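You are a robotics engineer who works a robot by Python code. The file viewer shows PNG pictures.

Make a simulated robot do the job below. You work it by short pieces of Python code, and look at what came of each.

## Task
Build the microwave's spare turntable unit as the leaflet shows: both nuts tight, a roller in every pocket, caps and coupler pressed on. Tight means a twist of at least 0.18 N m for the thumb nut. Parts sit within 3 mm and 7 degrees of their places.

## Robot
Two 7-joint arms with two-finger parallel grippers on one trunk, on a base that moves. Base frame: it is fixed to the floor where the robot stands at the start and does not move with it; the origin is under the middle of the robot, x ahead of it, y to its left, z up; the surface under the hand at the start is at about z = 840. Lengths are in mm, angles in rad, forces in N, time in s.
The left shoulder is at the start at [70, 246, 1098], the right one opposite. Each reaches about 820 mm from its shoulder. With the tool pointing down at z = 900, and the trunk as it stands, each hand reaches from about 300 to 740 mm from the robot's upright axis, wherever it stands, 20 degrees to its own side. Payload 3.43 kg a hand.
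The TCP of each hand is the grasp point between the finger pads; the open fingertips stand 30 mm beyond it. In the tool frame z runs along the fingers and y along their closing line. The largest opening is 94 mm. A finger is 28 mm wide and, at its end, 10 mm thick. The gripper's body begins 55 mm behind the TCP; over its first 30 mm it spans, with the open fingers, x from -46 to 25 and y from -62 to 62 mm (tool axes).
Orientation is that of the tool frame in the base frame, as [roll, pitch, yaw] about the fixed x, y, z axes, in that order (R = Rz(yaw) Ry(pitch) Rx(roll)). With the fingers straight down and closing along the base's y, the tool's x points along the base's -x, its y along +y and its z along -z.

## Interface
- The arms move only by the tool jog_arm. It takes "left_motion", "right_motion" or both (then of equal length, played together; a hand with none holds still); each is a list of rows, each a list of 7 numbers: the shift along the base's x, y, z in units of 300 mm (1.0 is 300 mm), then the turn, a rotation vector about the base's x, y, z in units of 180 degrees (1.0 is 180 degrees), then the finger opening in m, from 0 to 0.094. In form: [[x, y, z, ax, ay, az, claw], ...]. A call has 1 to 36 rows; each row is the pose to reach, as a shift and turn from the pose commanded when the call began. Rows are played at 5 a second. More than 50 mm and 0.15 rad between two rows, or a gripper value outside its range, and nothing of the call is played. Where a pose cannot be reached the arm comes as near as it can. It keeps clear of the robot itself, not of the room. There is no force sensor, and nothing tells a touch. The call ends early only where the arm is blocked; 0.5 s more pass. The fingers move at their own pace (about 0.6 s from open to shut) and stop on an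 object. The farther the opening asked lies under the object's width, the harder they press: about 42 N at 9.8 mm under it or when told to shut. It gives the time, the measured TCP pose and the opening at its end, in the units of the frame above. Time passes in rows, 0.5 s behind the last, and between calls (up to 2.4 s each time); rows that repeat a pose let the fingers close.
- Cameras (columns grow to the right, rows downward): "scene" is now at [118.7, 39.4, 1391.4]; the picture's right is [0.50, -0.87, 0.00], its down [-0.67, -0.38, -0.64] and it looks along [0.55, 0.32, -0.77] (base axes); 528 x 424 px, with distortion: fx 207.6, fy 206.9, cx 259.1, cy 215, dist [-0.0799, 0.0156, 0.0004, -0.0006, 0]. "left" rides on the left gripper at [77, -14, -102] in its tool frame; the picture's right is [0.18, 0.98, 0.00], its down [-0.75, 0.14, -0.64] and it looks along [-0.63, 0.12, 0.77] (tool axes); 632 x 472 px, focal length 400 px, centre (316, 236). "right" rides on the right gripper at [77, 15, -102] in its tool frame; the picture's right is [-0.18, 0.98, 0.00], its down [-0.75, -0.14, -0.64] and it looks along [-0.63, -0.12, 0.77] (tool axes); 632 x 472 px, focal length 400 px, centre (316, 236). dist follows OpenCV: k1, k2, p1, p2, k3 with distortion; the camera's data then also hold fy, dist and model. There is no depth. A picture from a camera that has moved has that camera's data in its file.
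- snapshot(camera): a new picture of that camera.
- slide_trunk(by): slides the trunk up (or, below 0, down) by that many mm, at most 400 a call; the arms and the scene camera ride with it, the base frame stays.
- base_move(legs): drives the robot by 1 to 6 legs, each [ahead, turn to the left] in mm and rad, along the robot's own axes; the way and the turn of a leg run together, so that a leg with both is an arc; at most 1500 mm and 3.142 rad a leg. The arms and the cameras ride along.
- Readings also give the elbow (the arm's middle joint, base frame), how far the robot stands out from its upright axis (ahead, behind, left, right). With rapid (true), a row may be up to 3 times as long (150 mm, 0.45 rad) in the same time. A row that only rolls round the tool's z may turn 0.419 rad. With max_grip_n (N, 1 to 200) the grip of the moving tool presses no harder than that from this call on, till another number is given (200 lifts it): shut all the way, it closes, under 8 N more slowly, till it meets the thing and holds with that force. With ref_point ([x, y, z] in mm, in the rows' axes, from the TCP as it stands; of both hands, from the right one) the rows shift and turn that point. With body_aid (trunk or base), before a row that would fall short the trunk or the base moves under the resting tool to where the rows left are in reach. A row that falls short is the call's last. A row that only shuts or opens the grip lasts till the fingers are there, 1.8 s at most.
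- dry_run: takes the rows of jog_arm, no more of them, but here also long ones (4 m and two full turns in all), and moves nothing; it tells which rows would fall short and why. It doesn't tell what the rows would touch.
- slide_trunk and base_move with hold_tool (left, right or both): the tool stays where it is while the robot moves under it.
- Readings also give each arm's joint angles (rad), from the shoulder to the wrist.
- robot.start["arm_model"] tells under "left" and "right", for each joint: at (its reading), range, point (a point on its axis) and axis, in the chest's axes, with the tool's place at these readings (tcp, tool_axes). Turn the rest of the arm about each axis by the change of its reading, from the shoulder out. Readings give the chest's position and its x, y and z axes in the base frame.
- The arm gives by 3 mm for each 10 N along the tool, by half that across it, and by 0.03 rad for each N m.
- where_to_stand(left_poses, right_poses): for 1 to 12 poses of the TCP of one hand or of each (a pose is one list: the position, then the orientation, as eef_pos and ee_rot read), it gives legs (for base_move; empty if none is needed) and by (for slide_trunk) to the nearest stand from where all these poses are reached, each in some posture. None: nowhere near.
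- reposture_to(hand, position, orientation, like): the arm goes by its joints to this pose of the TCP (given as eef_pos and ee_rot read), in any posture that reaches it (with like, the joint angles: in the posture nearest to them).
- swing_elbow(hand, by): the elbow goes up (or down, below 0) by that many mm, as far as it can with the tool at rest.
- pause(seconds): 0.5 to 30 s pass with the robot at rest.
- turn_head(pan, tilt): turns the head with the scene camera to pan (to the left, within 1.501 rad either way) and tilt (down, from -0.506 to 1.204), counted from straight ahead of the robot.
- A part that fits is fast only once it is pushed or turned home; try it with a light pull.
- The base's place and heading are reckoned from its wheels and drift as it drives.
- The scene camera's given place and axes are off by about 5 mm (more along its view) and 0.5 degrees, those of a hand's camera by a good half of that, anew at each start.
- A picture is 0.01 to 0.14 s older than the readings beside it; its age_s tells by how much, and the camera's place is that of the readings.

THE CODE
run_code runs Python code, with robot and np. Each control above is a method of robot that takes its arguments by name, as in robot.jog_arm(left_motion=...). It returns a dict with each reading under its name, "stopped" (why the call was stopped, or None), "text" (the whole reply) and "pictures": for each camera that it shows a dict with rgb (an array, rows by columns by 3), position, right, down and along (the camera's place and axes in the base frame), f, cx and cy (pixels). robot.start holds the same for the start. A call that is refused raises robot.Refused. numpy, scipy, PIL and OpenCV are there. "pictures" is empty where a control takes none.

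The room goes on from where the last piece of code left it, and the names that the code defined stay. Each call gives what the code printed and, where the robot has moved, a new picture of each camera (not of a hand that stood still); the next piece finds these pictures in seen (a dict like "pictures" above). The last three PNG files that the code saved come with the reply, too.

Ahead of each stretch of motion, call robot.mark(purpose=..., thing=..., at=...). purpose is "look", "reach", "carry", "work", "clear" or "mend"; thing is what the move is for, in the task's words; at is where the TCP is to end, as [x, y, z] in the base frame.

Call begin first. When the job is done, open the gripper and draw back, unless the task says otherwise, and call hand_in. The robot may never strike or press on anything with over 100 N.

Request:
begin()

```text
The code runs in /workdir/runs/start0.
clock: 0.0
left_eef_pos: [393.1, 396.5, 1114.4]
left_ee_rot: [3.141, 0.001, -3.141]
left_width: 94.1
left_joint angles: [2.96, -0.293, -0.667, 1.906, 0.806, -1.534, -0.3]
left_elbow: [145.4, 179.8, 1375.3]
right_eef_pos: [525.1, -41.3, 1156.8]
right_ee_rot: [3.14, 0.001, 3.141]
right_width: 93.9
right_joint angles: [2.386, 0.155, 1.047, 1.145, 1.761, 2.018, -3.011]
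right_elbow: [279.7, -267.4, 1299.9]
trunk travel left (down, up): [-678.0, 162.0]
robot x, y, heading: [-0.1, 1.6, -0.002]
stands out: [579.0, 272.0, 459.0, 345.0]
chest position: [0.1, -0.2, 1098.4]
chest axes: [[1.0, 0.0, -0.0001], [0.0, 1.0, -0.0001], [0.0001, 0.0001, 1.0]]
head pan, tilt: [0.522, 0.878]
at 0 s; pictures: scene, right, left
```

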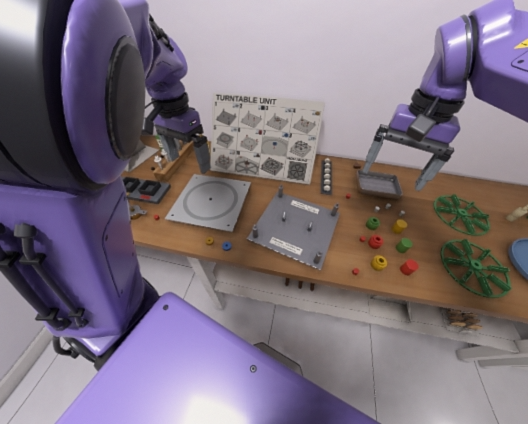

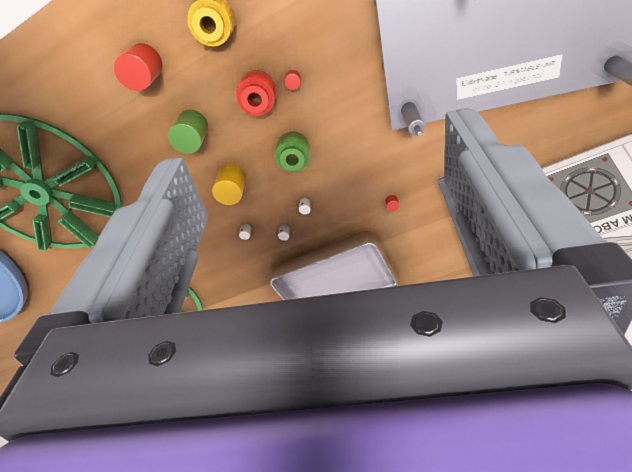

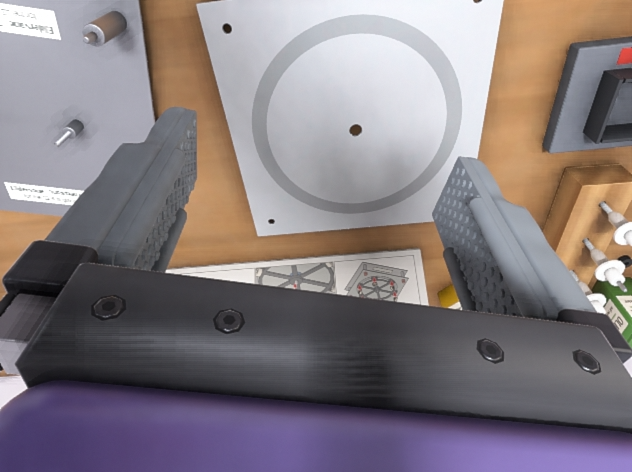

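```python
from PIL import Image
import cv2, os
print(robot.start.keys())
print(robot.start['text'])
for k,v in robot.start['pictures'].items():
    print(k,{a:b for a,b in v.items() if a!='rgb'})
print(robot.start['arm_model'])
im=robot.start['pictures']['scene']['rgb']
def crop(im,box,s,name):
    x0,y0,x1,y1=box
    c=cv2.resize(im[y0:y1,x0:x1],None,fx=s,fy=s,interpolation=cv2.INTER_CUBIC)
    Image.fromarray(c).save(name)
crop(im,(200,85,340,195),8,'a.png')
crop(im,(110,130,528,320),3.5,'b.png')
print(os.listdir('.'))
```

```text
dict_keys(['stopped', 'text', 'clock', 'left_eef_pos', 'left_ee_rot', 'left_width', 'left_joint angles', 'left_elbow', 'right_eef_pos', 'right_ee_rot', 'right_width', 'right_joint angles', 'right_elbow', 'trunk travel left (down, up)', 'robot x, y, heading', 'stands out', 'chest position', 'chest axes', 'head pan, tilt', 'pictures', 'arm_model'])
clock: 0.0
left_eef_pos: [393.1, 396.5, 1114.4]
left_ee_rot: [3.141, 0.001, -3.141]
left_width: 94.1
left_joint angles: [2.96, -0.293, -0.667, 1.906, 0.806, -1.534, -0.3]
left_elbow: [145.4, 179.8, 1375.3]
right_eef_pos: [525.1, -41.3, 1156.8]
right_ee_rot: [3.14, 0.001, 3.141]
right_width: 93.9
right_joint angles: [2.386, 0.155, 1.047, 1.145, 1.761, 2.018, -3.011]
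right_elbow: [279.7, -267.4, 1299.9]
trunk travel left (down, up): [-678.0, 162.0]
robot x, y, heading: [-0.1, 1.6, -0.002]
stands out: [579.0, 272.0, 459.0, 345.0]
chest position: [0.1, -0.2, 1098.4]
chest axes: [[1.0, 0.0, -0.0001], [0.0, 1.0, -0.0001], [0.0001, 0.0001, 1.0]]
head pan, tilt: [0.522, 0.878]
scene {'position': array([ 118.7,   39.4, 1391.4]), 'right': array([ 0.4978, -0.8673,  0.    ]), 'down': array([-0.6669, -0.3828, -0.6392]), 'along': array([ 0.5544,  0.3182, -0.769 ]), 'f': 207.6, 'cx': 259.1, 'cy': 215.0, 'fy': 206.9, 'dist': array([-0.0799,  0.0156,  0.0004, -0.0006,  0.    ]), 'model': 'radial', 'age_s': 0.028}
right {'position': array([ 447.9,  -24.1, 1258.6]), 'right': array([1.848e-01, 9.828e-01, 1.000e-04]), 'down': array([ 0.7528, -0.1416,  0.6429]), 'along': array([ 0.6318, -0.1188, -0.766 ]), 'f': 399.8, 'cx': 316.0, 'cy': 236.0, 'age_s': 0.056}
left {'position': array([ 315.5,  382.2, 1216.7]), 'right': array([-0.185 ,  0.9827, -0.0014]), 'down': array([0.7524, 0.1426, 0.6431]), 'along': array([ 0.6322,  0.1179, -0.7658]), 'f': 399.8, 'cx': 316.0, 'cy': 236.0, 'age_s': 0.042}
{'left': {'at': [2.96008, -0.29374, -0.66724, 1.90573, 0.80617, -1.53484, -0.29985], 'range': [[-1.15192, 2.96706], [-0.40143, 2.56563], [-2.56563, 2.56563], [0.03491, 2.51327], [-2.86234, 2.86234], [-2.86234, 2.86234], [-3.00197, 3.00197]], 'point': [[69.9, 177.0, 0.1], [69.9, 246.2, 0.1], [84.8, 221.1, 81.9], [143.7, 179.9, 273.7], [231.7, 247.6, 270.8], [391.7, 396.5, 207.8], [391.7, 396.5, 152.8]], 'axis': [[0.0, -1.0, -0.0001], [-0.9836, 0.0, 0.1804], [-0.1726, 0.2896, -0.9414], [-0.5676, 0.7519, 0.3354], [-0.7035, -0.6546, 0.2768], [0.2556, -0.8274, 0.5001], [-0.0003, -0.0001, 1.0]], 'slides': [False, False, False, False, False, False, False], 'tcp': [391.8, 396.5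, 17.8], 'tool_axes': [[-1.0, 0.0, -0.0003], [0.0, 1.0, 0.0001], [0.0003, 0.0001, -1.0]]}, 'right': {'at': [2.38656, 0.15533, 1.04755, 1.14511, 1.76156, 2.0169, -3.00982], 'range': [[-1.15192, 2.96706], [-0.40143, 2.56563], [-2.56563, 2.56563], [0.03491, 2.51327], [-2.86234, 2.86234], [-2.86234, 2.86234], [-3.00197, 3.00197]], 'point': [[69.9, -177.1, 0.1], [69.9, -246.4, 0.1], [128.7, -259.8, 62.6], [279.4, -265.8, 201.1], [366.4, -203.9, 231.5], [524.4, -41.2, 248.4], [524.4, -41.1, 193.4]], 'axis': [[0.0, -1.0, -0.0001], [0.7283, 0.0, -0.6852], [0.677, -0.1548, 0.7195], [-0.5779, 0.4936, 0.6499], [0.6947, 0.7155, 0.0744], [-0.1116, 0.8593, -0.4991], [0.0002, 0.0012, -1.0]], 'slides': [False, False, False, False, False, False, False], 'tcp': [524.5, -40.9, 58.4], 'tool_axes': [[-1.0, 0.0024, -0.0002], [0.0024, 1.0, 0.0012], [0.0002, 0.0012, -1.0]]}}
['now.json', '.link', '.new', 'a.png', '.mark', '.shown', 'printed.txt', 'pics', 'b.png']
at 0 s; pictures: a.png, b.png
```

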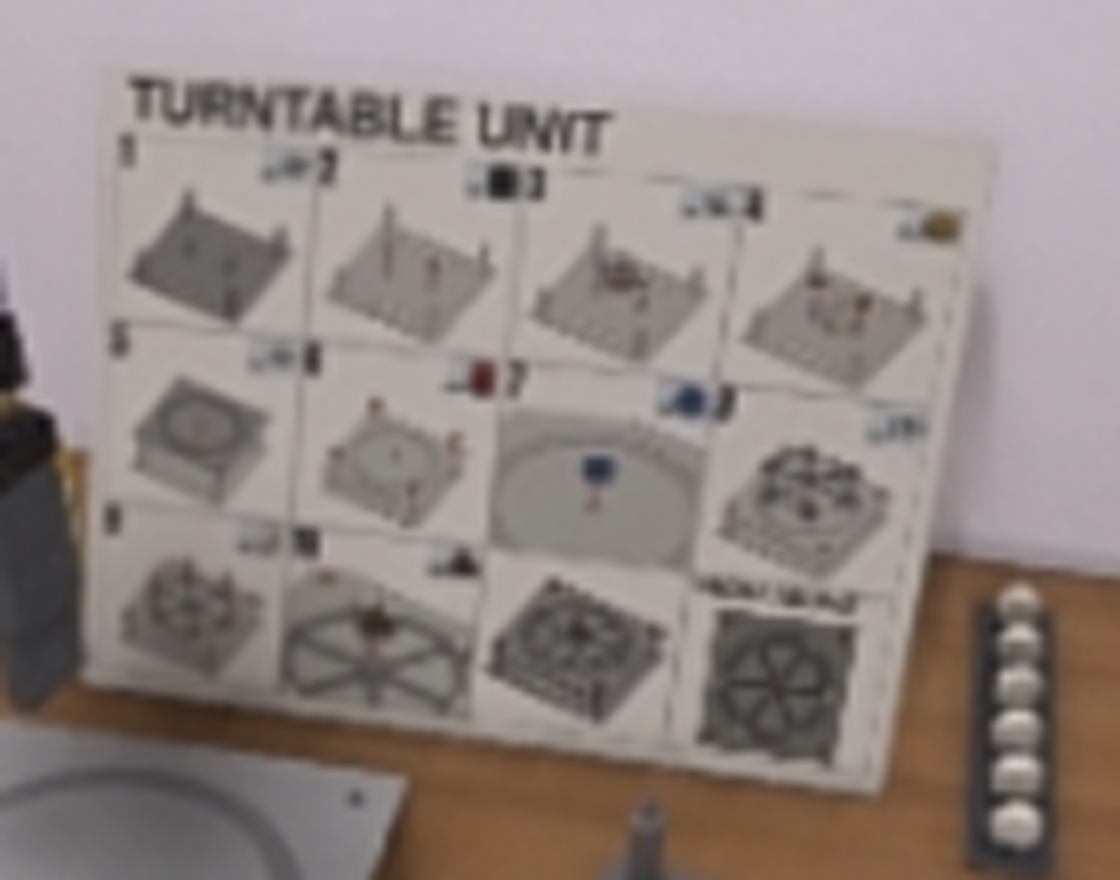

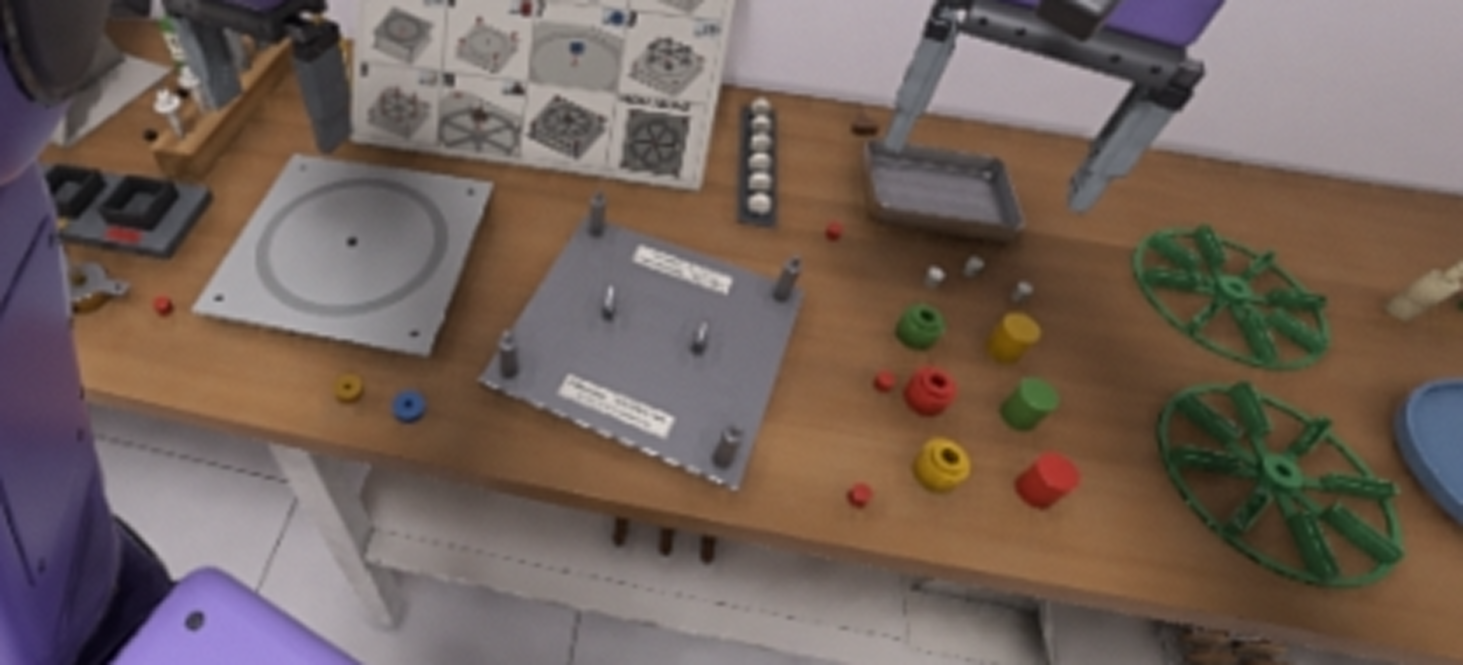

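```python
from scipy.spatial.transform import Rotation as Rot
def ray(p,u,v):
    f=p['f'];fy=p.get('fy',f)
    if 'dist' in p:
        K=np.array([[f,0,p['cx']],[0,fy,p['cy']],[0,0,1.]])
        x,y=cv2.undistortPointsIter(np.array([[[u,v]]],float),K,np.array(p['dist']),None,None,(3,100,1e-9))[0,0]
    else:
        x=(u-p['cx'])/f;y=(v-p['cy'])/fy
    d=x*np.array(p['right'])+y*np.array(p['down'])+np.array(p['along'])
    return np.array(p['position'],float),d/np.linalg.norm(d)
def onz(p,u,v,z):
    o,d=ray(p,u,v); return o+d*(z-o[2])/d[2]
def proj(p,X):
    X=np.atleast_2d(np.array(X,float))-p['position']
    x=X@p['right']/(X@p['along']); y=X@p['down']/(X@p['along'])
    if 'dist' in p:
        k1,k2,p1,p2,k3=p['dist']; r=x*x+y*y; c=1+k1*r+k2*r*r+k3*r**3
        x,y=x*c+2*p1*x*y+p2*(r+2*x*x), y*c+p1*(r+2*y*y)+2*p2*x*y
    return np.squeeze(np.c_[x*p['f']+p['cx'],y*p.get('fy',p['f'])+p['cy']])
def tri(obs):
    A=np.zeros((3,3));b=np.zeros(3);rs=[]
    for p,u,v in obs:
        o,d=ray(p,u,v);M=np.eye(3)-np.outer(d,d);A+=M;b+=M@o;rs.append((M,o))
    X=np.linalg.solve(A,b)
    return X,[round(float(np.linalg.norm(M@(X-o))),2) for M,o in rs]
np.set_printoptions(precision=2,suppress=True,linewidth=160)
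P0=robot.start['pictures']
S,L,R=P0['scene'],P0['left'],P0['right']
crop(L['rgb'],(0,0,632,330),2.5,'a.png')
crop(R['rgb'],(0,0,632,330),2.5,'b.png')
def sb(u,v): return (110+(u+.5)/3.5-.5,130+(v+.5)/3.5-.5)
for n,uv in dict(plate=(352,241),brass=(348,387),blue=(408,405),cap1=(163,305),cap2=(834,231),cap3=(884,381),cap4=(860,495),gear=(95,283),coup=(864,125),leafL=(352,143),leafR=(699,189),b1=(482,381),b2=(738,488),b3=(803,295),b4=(590,215),sp1=(1233,290),sp2=(1280,470),rol0=(760,204),rol5=(761,106)).items():
    print(n,onz(S,*sb(*uv),843))
print(tri([(S,*sb(352,241)),(L,355.5,130)]))
print(tri([(S,*sb(834,231)),(R,392,203)]))
print(tri([(S,*sb(884,381)),(R,293,80)]))
print(os.listdir('pics'))
```

```text
plate [493.15 462.71 843.  ]
brass [346.6  350.98 843.  ]
blue [358.32 293.35 843.  ]
cap1 [329.17 572.38 843.  ]
cap2 [764.79  21.94 843.  ]
cap3 [593.38 -68.81 843.  ]
cap4 [469.82 -76.36 843.  ]
gear [313.63 658.21 843.  ]
coup [976.5   35.55 843.  ]
leafL [624.03 567.48 843.  ]
leafR [753.8 174.3 843. ]
b1 [412.15 250.36 843.  ]
b2 [426.82  14.3  843.  ]
b3 [657.44  26.43 843.  ]
b4 [653.44 262.37 843.  ]
sp1 [ 902.69 -385.39  843.  ]
sp2 [ 675.73 -409.37  843.  ]
rol0 [764.99 105.93 843.  ]
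rol5 [946.55 162.03 843.  ]
(array([475.97, 448.15, 862.39]), [3.6, 3.6])
(array([747.06,  18.79, 856.02]), [3.92, 3.92])
(array([575.55, -67.8 , 863.31]), [3.0, 3.0])
['001_scene.png', '001_right.png', '000_scene.png', '000_left.json', '001_right.json', '000_left.png', '000_scene.json', '000_right.png', '001_left.png', '001_left.json', '001_scene.json', '000_right.json']
at 0 s; pictures: a.png, b.png
```

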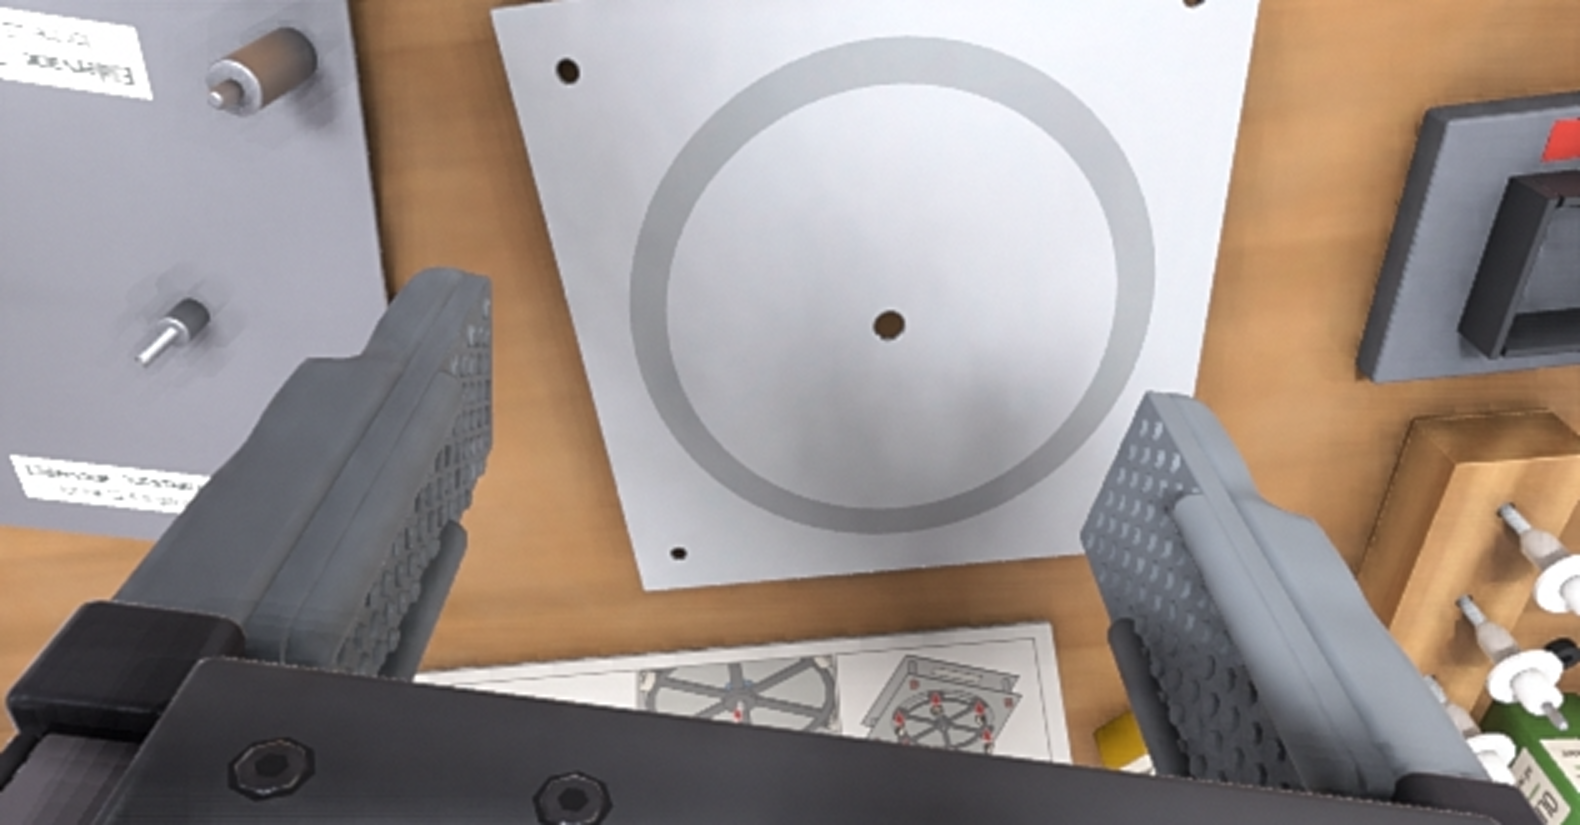

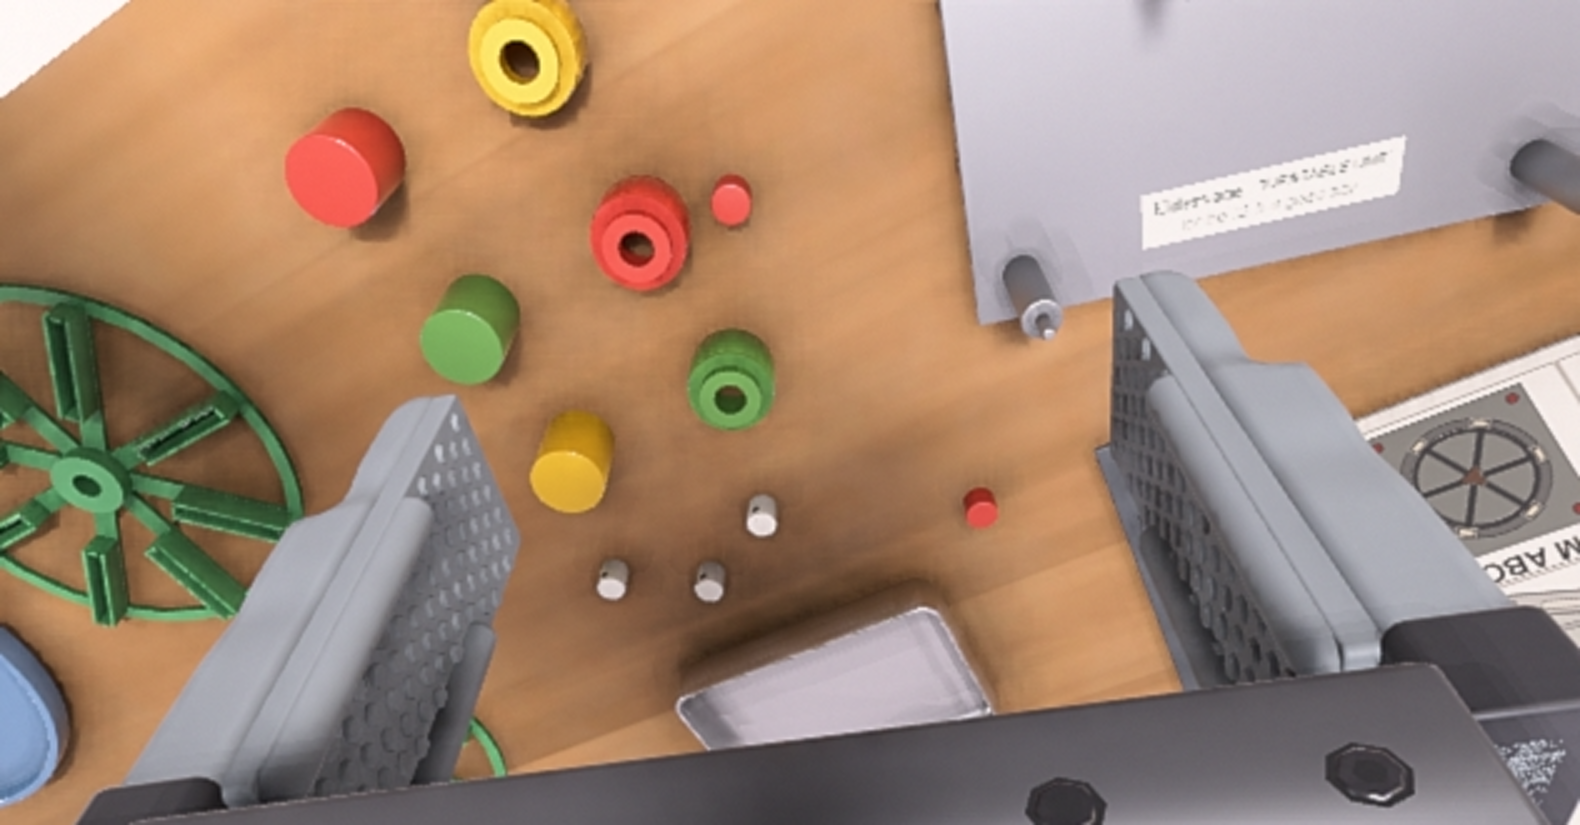

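```python
import json
AM=robot.start['arm_model']
ST=dict(robot.start)
def upd(r):
    for k,v in r.items():
        if k not in('pictures','text'): ST[k]=v
    return r
def RM(rpy): return Rot.from_euler('xyz',rpy).as_matrix()
def RPY(M): return Rot.from_matrix(M).as_euler('xyz')
def RV(v): return Rot.from_rotvec(v).as_matrix()
R0=np.diag([-1.,1,-1])
def Rz(a): return RV([0,0,a])
def down(yaw,pitch=0.,roll=0.):
    # pitch>0: fingers lean forward (along heading yaw)
    return Rz(yaw)@RV([0,-pitch,0])@RV([roll,0,0])@R0
def fk(h,q,full=False):
    m=AM[h];Rm=np.eye(3);t=np.zeros(3);pts=[];axs=[]
    for i in range(7):
        a=np.array(m['axis'][i]);a/=np.linalg.norm(a);p=np.array(m['point'][i])
        pts.append(Rm@p+t);axs.append(Rm@a)
        Ri=RV(a*(q[i]-m['at'][i])); t=Rm@(p-Ri@p)+t; Rm=Rm@Ri
    C=np.array(ST['chest axes']).T; c=np.array(ST['chest position'])
    pos=C@(Rm@np.array(m['tcp'])+t)+c; Ro=C@Rm@np.array(m['tool_axes']).T
    if full: return pos,Ro,np.array(pts)@C.T+c,np.array(axs)@C.T
    return pos,Ro
def ik(h,pos,Ro,q0,it=150,qpref=None):
    q=np.array(q0,float);rg=np.array(AM[h]['range'])
    for k in range(it):
        p,Rr,pts,axs=fk(h,q,True)
        e=np.r_[(pos-p)/300,Rot.from_matrix(Ro@Rr.T).as_rotvec()]
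        J=np.r_[(np.cross(axs,p-pts)/300).T,axs.T]
        Jp=J.T@np.linalg.inv(J@J.T+1e-3*np.eye(6))
        dq=Jp@e
        if qpref is not None and k<it-20: dq+=(np.eye(7)-Jp@J)@(0.1*(qpref-q))
        n=np.abs(dq).max()
        if n>0.3:dq*=0.3/n
        q=np.clip(q+dq,rg[:,0]+.02,rg[:,1]-.02)
        if qpref is None and np.linalg.norm(e)<1e-4:break
    return q,np.linalg.norm(e)
CAMT={'left':np.array([77,-14,-102.]),'right':np.array([77,15,-102.])}
for h in('left','right'):
    p=P0[h];Rt=RM(ST[h+'_ee_rot'])
    print(h,Rt.T@(p['position']-ST[h+'_eef_pos']),Rt.T@p['right'],Rt.T@p['down'],Rt.T@p['along'])
    print(fk(h,ST[h+'_joint angles'])[0])
print('table edge',onz(S,132,243,840),onz(S,300,279,840),onz(S,527,322,840),' back',onz(S,330,156,840),onz(S,525,184,840))
rng=np.random.default_rng(0)
rg=np.array(AM['left']['range'])
for h,pos,Ro in [('left',np.array([500,330,1080.]),down(0.2,0.6)),('left',np.array([520,150,900.]),down(0.0)),('left',np.array([350,600,880.]),down(0.5))]:
    sols=[]
    for i in range(25):
        q,e=ik(h,pos,Ro,rng.uniform(rg[:,0],rg[:,1]))
        if e<1e-3: sols.append(np.r_[q,fk(h,q,True)[2][3]])
    print(pos);print(np.array(sorted(sols,key=lambda s:s[0])))
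print(open('pics/001_left.json').read())
```

```text
left [  77.51  -14.19 -102.39] [0.18 0.98 0.  ] [-0.75  0.14 -0.64] [-0.63  0.12  0.77]
[ 391.96  396.33 1115.87]
right [  77.11   17.32 -101.85] [-0.18  0.98  0.  ] [-0.75 -0.14 -0.64] [-0.63 -0.12  0.77]
[ 524.6   -41.24 1156.36]
table edge [213.49 561.16 840.  ] [372.02  54.05 840.  ] [ 549.21 -519.1   840.  ]  back [988.53 160.3  840.  ] [1264.31 -671.51  840.  ]
[ 500.  330. 1080.]
[[  -0.28    1.94   -2.55    2.12    1.1     1.5    -2.59  127.35  509.65 1207.6 ]
 [   1.09    1.2     2.55    2.12   -1.2    -2.19    1.65  188.41  509.65 1064.23]
 [   1.1     1.21    2.52    2.12   -1.2    -2.18    1.65  187.13  510.54 1066.83]
 [   1.16    1.23    2.46    2.12    0.47    2.13   -2.98  183.28  513.03 1074.69]
 [   1.16    1.23    2.46    2.12    0.47    2.13   -2.98  183.28  513.03 1074.69]
 [   1.18    1.24    2.43    2.12   -1.2    -2.12    1.63  182.11  513.73 1077.17]
 [   1.34    1.29    2.26    2.12    0.57    2.04   -2.9   174.52  517.57 1093.2 ]
 [   1.54    1.32    2.03    2.12    0.65    1.96   -2.85  167.24  520.1  1109.13]
 [   2.2     1.34    1.33    2.12   -1.2    -1.77    1.52  150.28  521.22 1148.49]
 [   2.95    1.14    0.49    2.12   -1.16   -1.43    1.4   121.4   503.24 1224.48]]
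[520. 150. 900.]
[[  -1.13    2.54   -2.15    1.69   -0.81   -1.46    1.35  306.23  388.31 1191.51]
 [  -1.13    2.55   -2.15    1.69   -0.81   -1.46    1.35  306.15  387.9  1192.33]
 [   0.9     0.45    2.41    1.69   -0.9    -2.84    2.1   294.59  355.24  949.06]
 [   0.9     0.45    2.41    1.69   -0.32    2.84    2.68  294.59  355.27  949.08]
 [   1.31    0.68    1.86    1.69    0.65    2.13   -2.91  307.23  406.02 1045.46]
 [   1.49    0.71    1.64    1.69   -0.99   -1.95    1.62  309.04  411.2  1082.25]
 [   1.63    0.7     1.48    1.69    1.03    1.83   -2.74  309.49  410.98 1109.43]
 [   2.21    0.45    0.72    1.69   -0.64   -1.24    1.17  299.7   353.38 1241.29]
 [   2.43    0.08    0.33    1.69   -0.13   -0.96    0.73  280.94  260.37 1298.45]
 [   2.5    -0.38   -0.02    1.69    0.69   -0.97    0.17  254.97  138.87 1295.96]
 [   2.5    -0.38   -0.02    1.69    0.69   -0.97    0.17  254.97  138.87 1295.96]]
[350. 600. 880.]
[[  -1.13    1.27   -1.98    1.73    0.81    1.96    2.88   21.43  530.72 1062.65]
 [  -0.59    1.14   -2.32    1.73    0.43    2.26    2.66   31.13  518.27 1003.27]
 [  -0.4     2.55    2.4     1.73    0.04   -0.85   -0.05  179.33  425.   1300.25]
 [  -0.4     2.55    2.4     1.73    0.04   -0.85   -0.05  179.33  425.   1300.25]
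 [  -0.4     2.55    2.4     1.73    0.04   -0.85   -0.05  179.33  425.   1300.25]
 [  -0.4     2.55    2.4     1.73    2.74    0.85    2.64  179.29  425.   1300.27]
 [  -0.      2.21    2.45    1.73   -0.58   -1.08    0.47   93.42  489.39 1256.34]
 [   0.21    2.08    2.4     1.73   -0.74   -1.24    0.62   65.96  508.51 1224.08]
 [   0.4     2.      2.32    1.73   -0.83   -1.35    0.71   50.38  518.74 1198.12]
 [   0.92    0.08   -1.98    1.73   -2.84   -2.78    0.22  305.59  295.74  934.99]
 [   1.15   -0.     -1.81    1.73    2.84   -2.36   -0.24  337.46  274.75  987.38]
 [   1.15   -0.     -1.81    1.73    2.84   -2.36   -0.24  337.46  274.75  987.38]
 [   1.39   -0.04   -1.63    1.73    2.42   -2.03   -0.5   355.92  265.   1047.56]
 [   2.17    0.16   -1.05    1.73   -2.5     1.13    1.82  310.43  316.92 1246.33]
 [   2.36    0.28   -0.93    1.73    0.91   -0.97   -0.59  274.15  348.26 1278.92]
 [   2.59    0.46   -0.8     1.73    0.39   -0.85   -0.3   218.38  394.1  1300.34]
 [   2.64    0.51   -0.78    1.73    0.28   -0.84   -0.22  205.51  404.37 1301.58]
 [   2.8     0.65   -0.72    1.73   -0.08   -0.87    0.04  164.51  436.45 1297.21]
 [   2.95    0.78   -0.69    1.73   -0.35   -0.94    0.26  129.53  462.97 1283.07]
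 [   2.95    0.78   -0.69    1.73    2.3     0.94    2.9   129.53  462.95 1283.1 ]
 [   2.95    0.78   -0.69    1.73   -0.35   -0.94    0.26  129.53  462.97 1283.07]
 [   2.95    0.78   -0.69    1.73   -0.35   -0.94    0.26  129.53  462.97 1283.07]]
{"position": [315.5, 382.2, 1216.7], "right": [-0.185, 0.9827, -0.0014], "down": [0.7524, 0.1426, 0.6431], "along": [0.6322, 0.1179, -0.7658], "f": 399.8, "cx": 316.0, "cy": 236.0, "age_s": 0.042}
at 0 s; pictures: none, as the robot has not moved
```

```python
from scipy.optimize import least_squares
BL=onz(S,210.3,170.3,842);BR=onz(S,309.8,184,842);print(BL,BR,np.linalg.norm(BL-BR))
ex=(BR-BL)/np.linalg.norm(BR-BL);nb=np.array([-ex[1],ex[0],0])
def f(x):
    up=np.cos(x[0])*np.array([0,0,1])+np.sin(x[0])*nb
    return np.r_[proj(S,BL+up*x[1])-[213.5,93.5],proj(S,BR+up*x[1])-[324.5,103]]
s=least_squares(f,[0.2,300]);print(s.x,s.fun)
lup=np.cos(s.x[0])*np.array([0,0,1])+np.sin(s.x[0])*nb;LH=s.x[1];LC=(BL+BR)/2+lup*LH/2;print(LC,nb)
def orth(M):
    U,_,Vt=np.linalg.svd(M);return U@Vt
CAMR={}
for h,sg in(('left',1),('right',-1)):
    p=P0[h];Rt=RM(ST[h+'_ee_rot']);CAMR[h]=orth(Rt.T@np.c_[p['right'],p['down'],p['along']])
def camof(h,pos,Ro):
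    M=Ro@CAMR[h];return dict(position=pos+Ro@CAMT[h],right=M[:,0],down=M[:,1],along=M[:,2],f=399.8,cx=316,cy=236)
corn=np.array([BL,BR,BR+lup*LH,BL+lup*LH])
for pos,Ro in[(np.array([520,345,1080.]),down(0.15,0.55,-0.1)),(np.array([520,345,1080.]),down(0.15,0.8,-0.1)),(np.array([480,335,1100.]),down(0.15,0.8,-0.1)),(np.array([500,335,1130.]),down(0.15,0.75,-0.1))]:
    c=camof('left',pos,Ro);print(c['position'],c['right'],proj(c,corn).ravel())
    print(ik('left',pos,Ro,[1.34,1.29,2.26,2.12,-1.2,-2.0,1.6]))
```

```text
[626.21 568.98 842.  ] [753.84 172.25 842.  ] 416.75641327932533
[  0.54 296.96] [-0.04  0.06 -0.14 -0.09]
[762.66 393.99 969.38] [0.95 0.31 0.  ]
[ 402.48  323.45 1127.47] [-0.25  0.95 -0.18] [581.25  74.19 132.88  28.65 123.02 311.27 504.98 382.76]
(array([ 1.3 ,  1.3 ,  2.3 ,  1.99, -1.16, -1.9 ,  1.36]), np.float64(1.247952538274163e-06))
[ 394.54  322.25 1096.45] [-0.2   0.96 -0.2 ] [642.44 -14.34 124.9  -70.12 146.45 236.62 509.23 311.74]
(array([ 1.18,  1.45,  2.34,  2.17, -1.47, -1.54,  1.27]), np.float64(1.3306101481633975e-05))
[ 354.54  312.25 1116.45] [-0.2   0.96 -0.2 ] [607.69  -1.08 151.65 -52.44 164.75 224.53 496.27 291.47]
(array([ 1.23,  1.54,  2.37,  2.28, -1.35, -1.59,  1.34]), np.float64(1.0348149533560078e-05))
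[ 375.51  312.4  1152.8 ] [-0.21  0.96 -0.2 ] [619.9  -28.65 157.19 -73.8  164.45 214.81 509.23 280.33]
(array([ 1.33,  1.37,  2.37,  2.13, -1.24, -1.82,  1.38]), np.float64(5.520798983979957e-07))
at 0 s; pictures: none, as the robot has not moved
```

```python
pos=np.array([540,350,1085.]);Ro=down(0.15,0.55,-0.1)
q,e=ik('left',pos,Ro,[1.6,1.2,1.9,2.0,-1.1,-1.8,1.3]);print(q,e,fk('left',q,True)[2][3])
robot.mark(purpose='look',thing='leaflet',at=pos.tolist())
r=upd(robot.reposture_to(hand='left',position=pos.tolist(),orientation=RPY(Ro).tolist(),like=q.tolist()))
print(r['text'])
def snap(c):
    return robot.snapshot(camera=c)['pictures'][c]
L1=snap('left')
crop(L1['rgb'][::-1,::-1],(0,150,632,472),2.5,'a.png')
```

```text
[ 1.63  1.29  1.93  1.9  -1.16 -1.8   1.28] 1.1586187330037253e-06 [ 176.28  516.41 1115.21]
clock: 4.3
left_eef_pos: [540.2, 350.9, 1085.0]
left_ee_rot: [-3.042, 0.548, -2.991]
left_width: 94.1
left_joint angles: [1.737, 1.297, 1.808, 1.902, -1.152, -1.761, 1.271]
left_elbow: [173.4, 517.4, 1125.6]
right_eef_pos: [525.3, -41.2, 1156.6]
right_ee_rot: [3.14, 0.001, 3.141]
right_width: 93.9
right_joint angles: [2.384, 0.157, 1.049, 1.148, 1.761, 2.012, -3.005]
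right_elbow: [278.3, -265.4, 1299.4]
trunk travel left (down, up): [-678.0, 162.0]
robot x, y, heading: [-0.1, 1.6, -0.002]
stands out: [579.0, 272.0, 586.0, 345.0]
chest position: [1.0, -0.1, 1100.8]
chest axes: [[1.0, 0.0, -0.0002], [0.0, 1.0, -0.0001], [0.0002, 0.0001, 1.0]]
head pan, tilt: [0.522, 0.878]
at 4 s; pictures: scene, left, a.png
```

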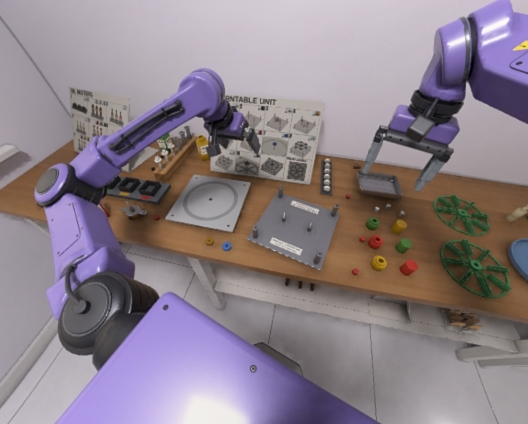

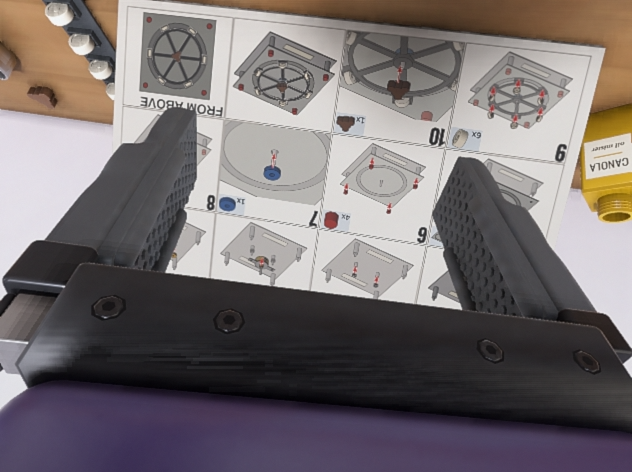

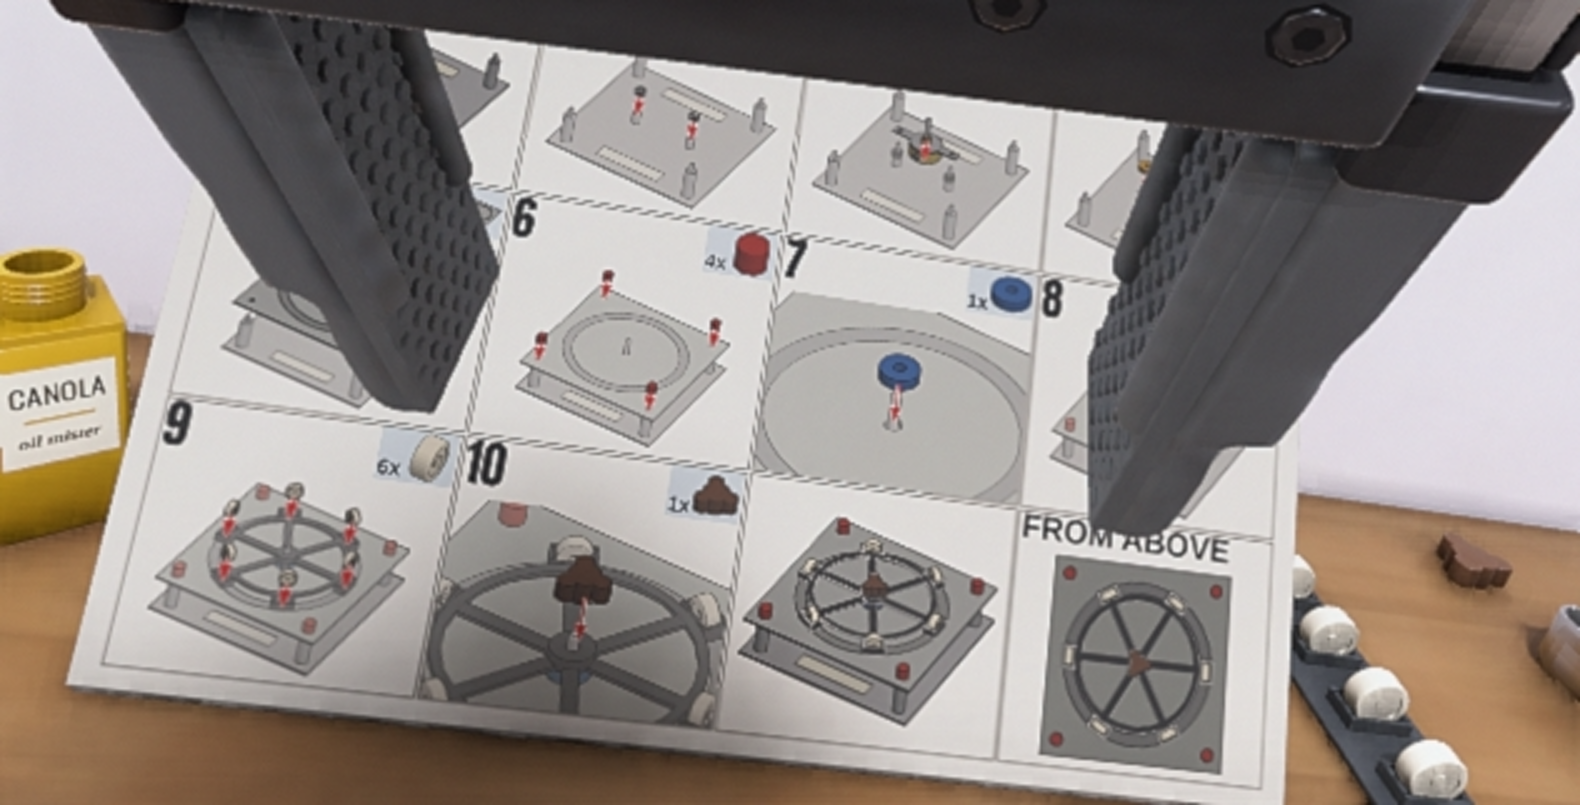

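```python
from scipy.spatial.transform import Slerp
CMD={'left':[pos.copy(),Ro.copy(),0.094],'right':[np.array(ST['right_eef_pos']),RM(ST['right_ee_rot']),0.094]}
def rvec(A,B): return Rot.from_matrix(A@B.T).as_rotvec()
def seg(p0,R0_,g0,p1,R1,g1,step=42,astep=0.135,n=None):
    w=rvec(R1,R0_)
    if n is None: n=max(1,int(np.ceil(max(np.linalg.norm(p1-p0)/step,np.linalg.norm(w)/astep))))
    return [(p0+(p1-p0)*t,RV(w*t)@R0_,g0+(g1-g0)*t) for t in np.arange(1,n+1)/n]
def path(h,wps):
    # wps: list of dict(p,R,g,step,astep,n); missing keys are kept
    p,Rr,g=CMD[h];out=[]
    for w in wps:
        p1=np.array(w.get('p',p),float);R1=w.get('R',Rr);g1=w.get('g',g)
        out+=seg(p,Rr,g1 if w.get('gnow') else g,p1,R1,g1,w.get('step',42),w.get('astep',0.135),w.get('n'))
        p,Rr,g=p1,R1,g1
    return out
def rows(h,ps):
    p,Rr,g=CMD[h]
    return [np.r_[(a-p)/300,rvec(b,Rr)/np.pi,np.clip(c,0,0.094)].tolist() for a,b,c in ps]
def show(h):
    p=np.array(ST[h+'_eef_pos']);e=rvec(RM(ST[h+'_ee_rot']),CMD[h][1])
    print(h,'at',p,'err',p-CMD[h][0],'roterr(mrad)',e*1000,'w',ST[h+'_width'],'q',ST[h+'_joint angles'],'elbow',ST[h+'_elbow'],'t',ST['clock'])
LAST={}
def play(left=None,right=None,dry=False,**kw):
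    ps={h:list(v) for h,v in(('left',left),('right',right)) if v}
    n=max(len(v) for v in ps.values())
    for v in ps.values(): v+=[v[-1]]*(n-len(v))
    if dry:
        k=int(np.ceil(n/36));idx=sorted(set(list(range(k-1,n,k))+[n-1]))[-36:]
        r=robot.dry_run(**{h+'_motion':rows(h,[v[i] for i in idx]) for h,v in ps.items()});print(n,'rows;',r['text']);return r
    for i in range(0,n,36):
        r=upd(robot.jog_arm(**{h+'_motion':rows(h,v[i:i+36]) for h,v in ps.items()},**kw))
        LAST['r']=r
        for h,v in ps.items(): CMD[h]=list(v[min(i+35,n-1)])
        if r['stopped']:
            print('STOPPED',r['stopped']);print(r['text'])
            for h in ps: show(h);CMD[h][0]=np.array(ST[h+'_eef_pos']);CMD[h][1]=RM(ST[h+'_ee_rot'])
            return r
    for h in ps: show(h)
    return r
def go(h,*wps,**kw): return play(**{h:path(h,wps)},**kw)
S1=snap('scene')
crop(S1['rgb'],(0,70,260,270),5,'b.png')
top=np.array([BL+lup*LH*.6,BR+lup*LH*.6,BR+lup*LH*.9,BL+lup*LH*.9])
pos=np.array([590,365,1175.]);Ro=down(0.15,0.8,-0.12)
print(proj(camof('left',pos,Ro),top))
```

```text
[[627.28  75.96]
 [132.08   7.61]
 [138.56 109.01]
 [579.33 186.38]]
at 4 s; pictures: b.png
```

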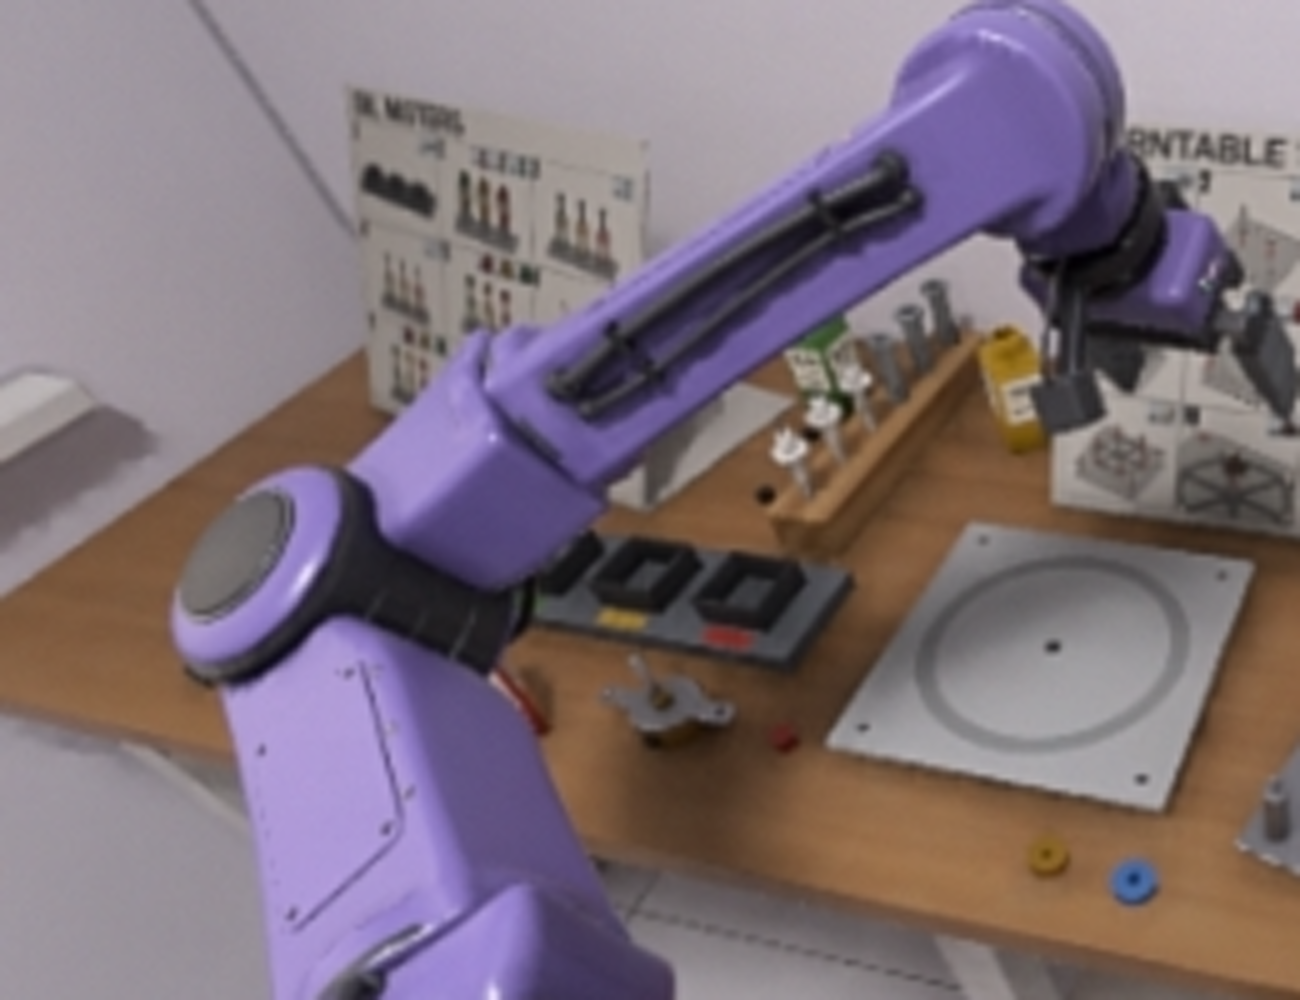

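```python
pos=np.array([585,360,1170.]);Ro=down(0.15,0.83,-0.2)
print(proj(camof('left',pos,Ro),top))
robot.mark(purpose='look',thing='leaflet',at=pos.tolist())
go('left',dict(p=pos,R=Ro))
L2=snap('left')
crop(L2['rgb'][::-1,::-1],(0,200,632,472),2.5,'a.png')
```

```text
[[668.2   91.12]
 [169.5   10.17]
 [171.71 107.7 ]
 [610.29 202.91]]
left at [ 585.4  360.1 1168.5] err [ 0.4  0.1 -1.5] roterr(mrad) [-0.91 -1.15 -2.58] w 94.1 q [1.714, 1.243, 1.97, 1.772, -1.299, -1.559, 1.054] elbow [186.2, 510.9, 1126.5] t 5.6
at 6 s; pictures: scene, left, a.png
```

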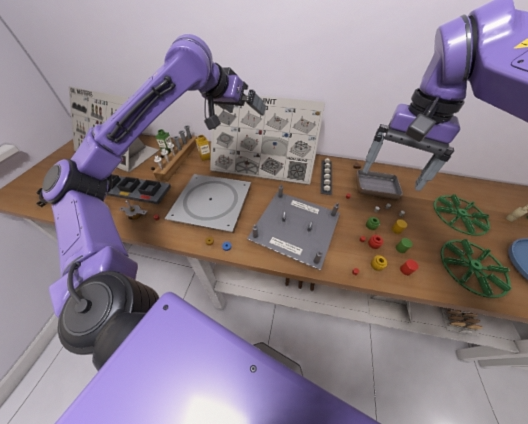

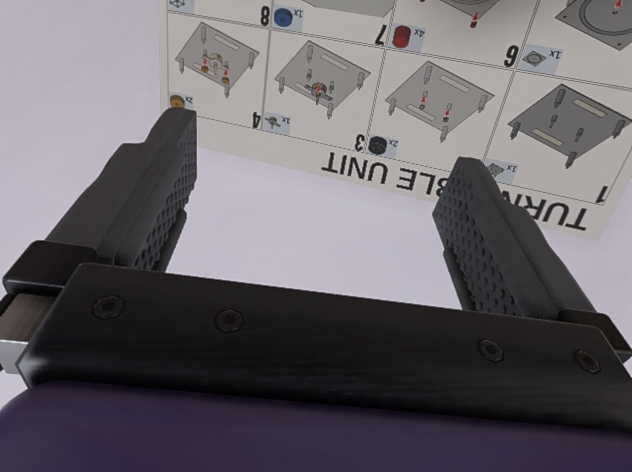

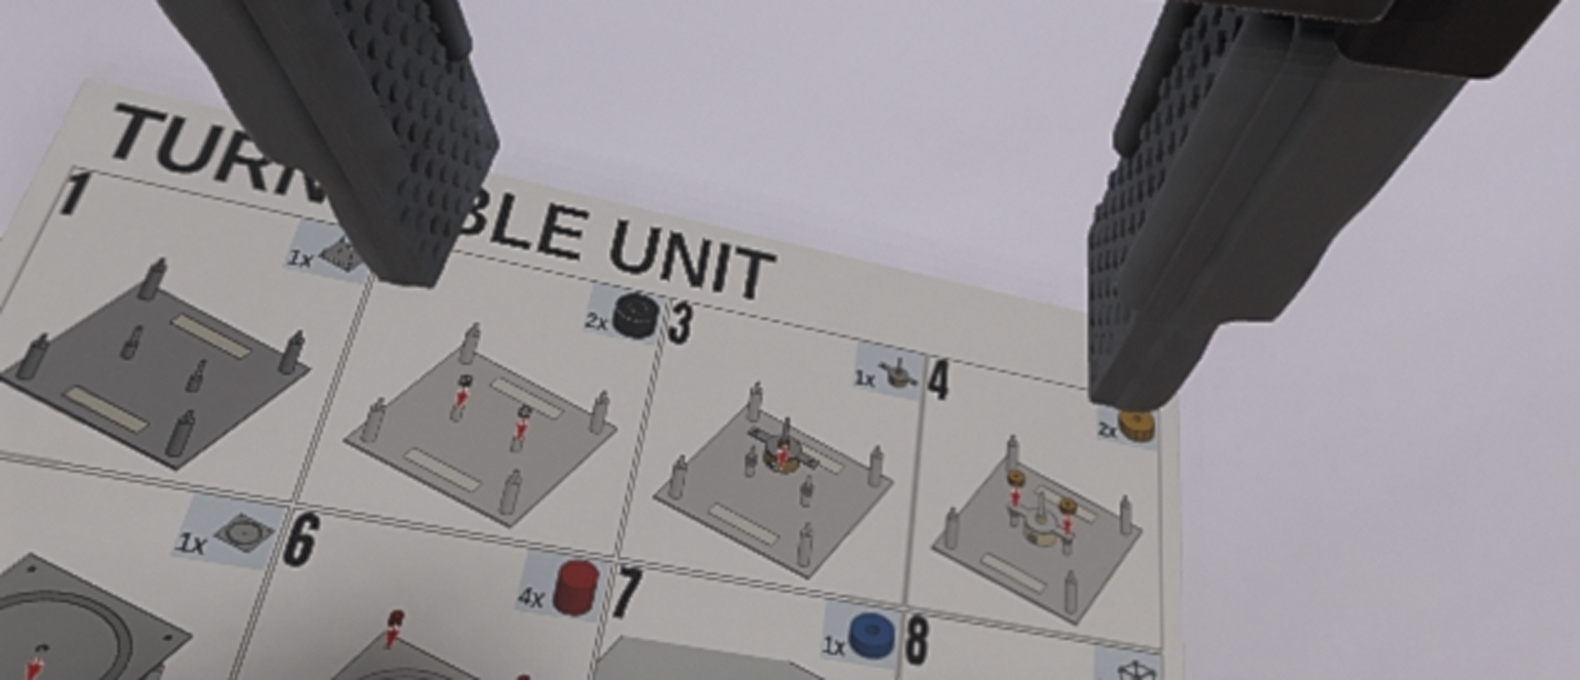

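```python
S2=snap('scene')
crop(S2['rgb'],(0,100,260,260),6,'b.png')
crop(L2['rgb'][::-1,::-1],(240,330,480,472),6,'a.png')
crop(L1['rgb'][::-1,::-1],(170,320,560,472),4,'c.png')
```

```text
at 6 s; pictures: b.png, a.png, c.png
```

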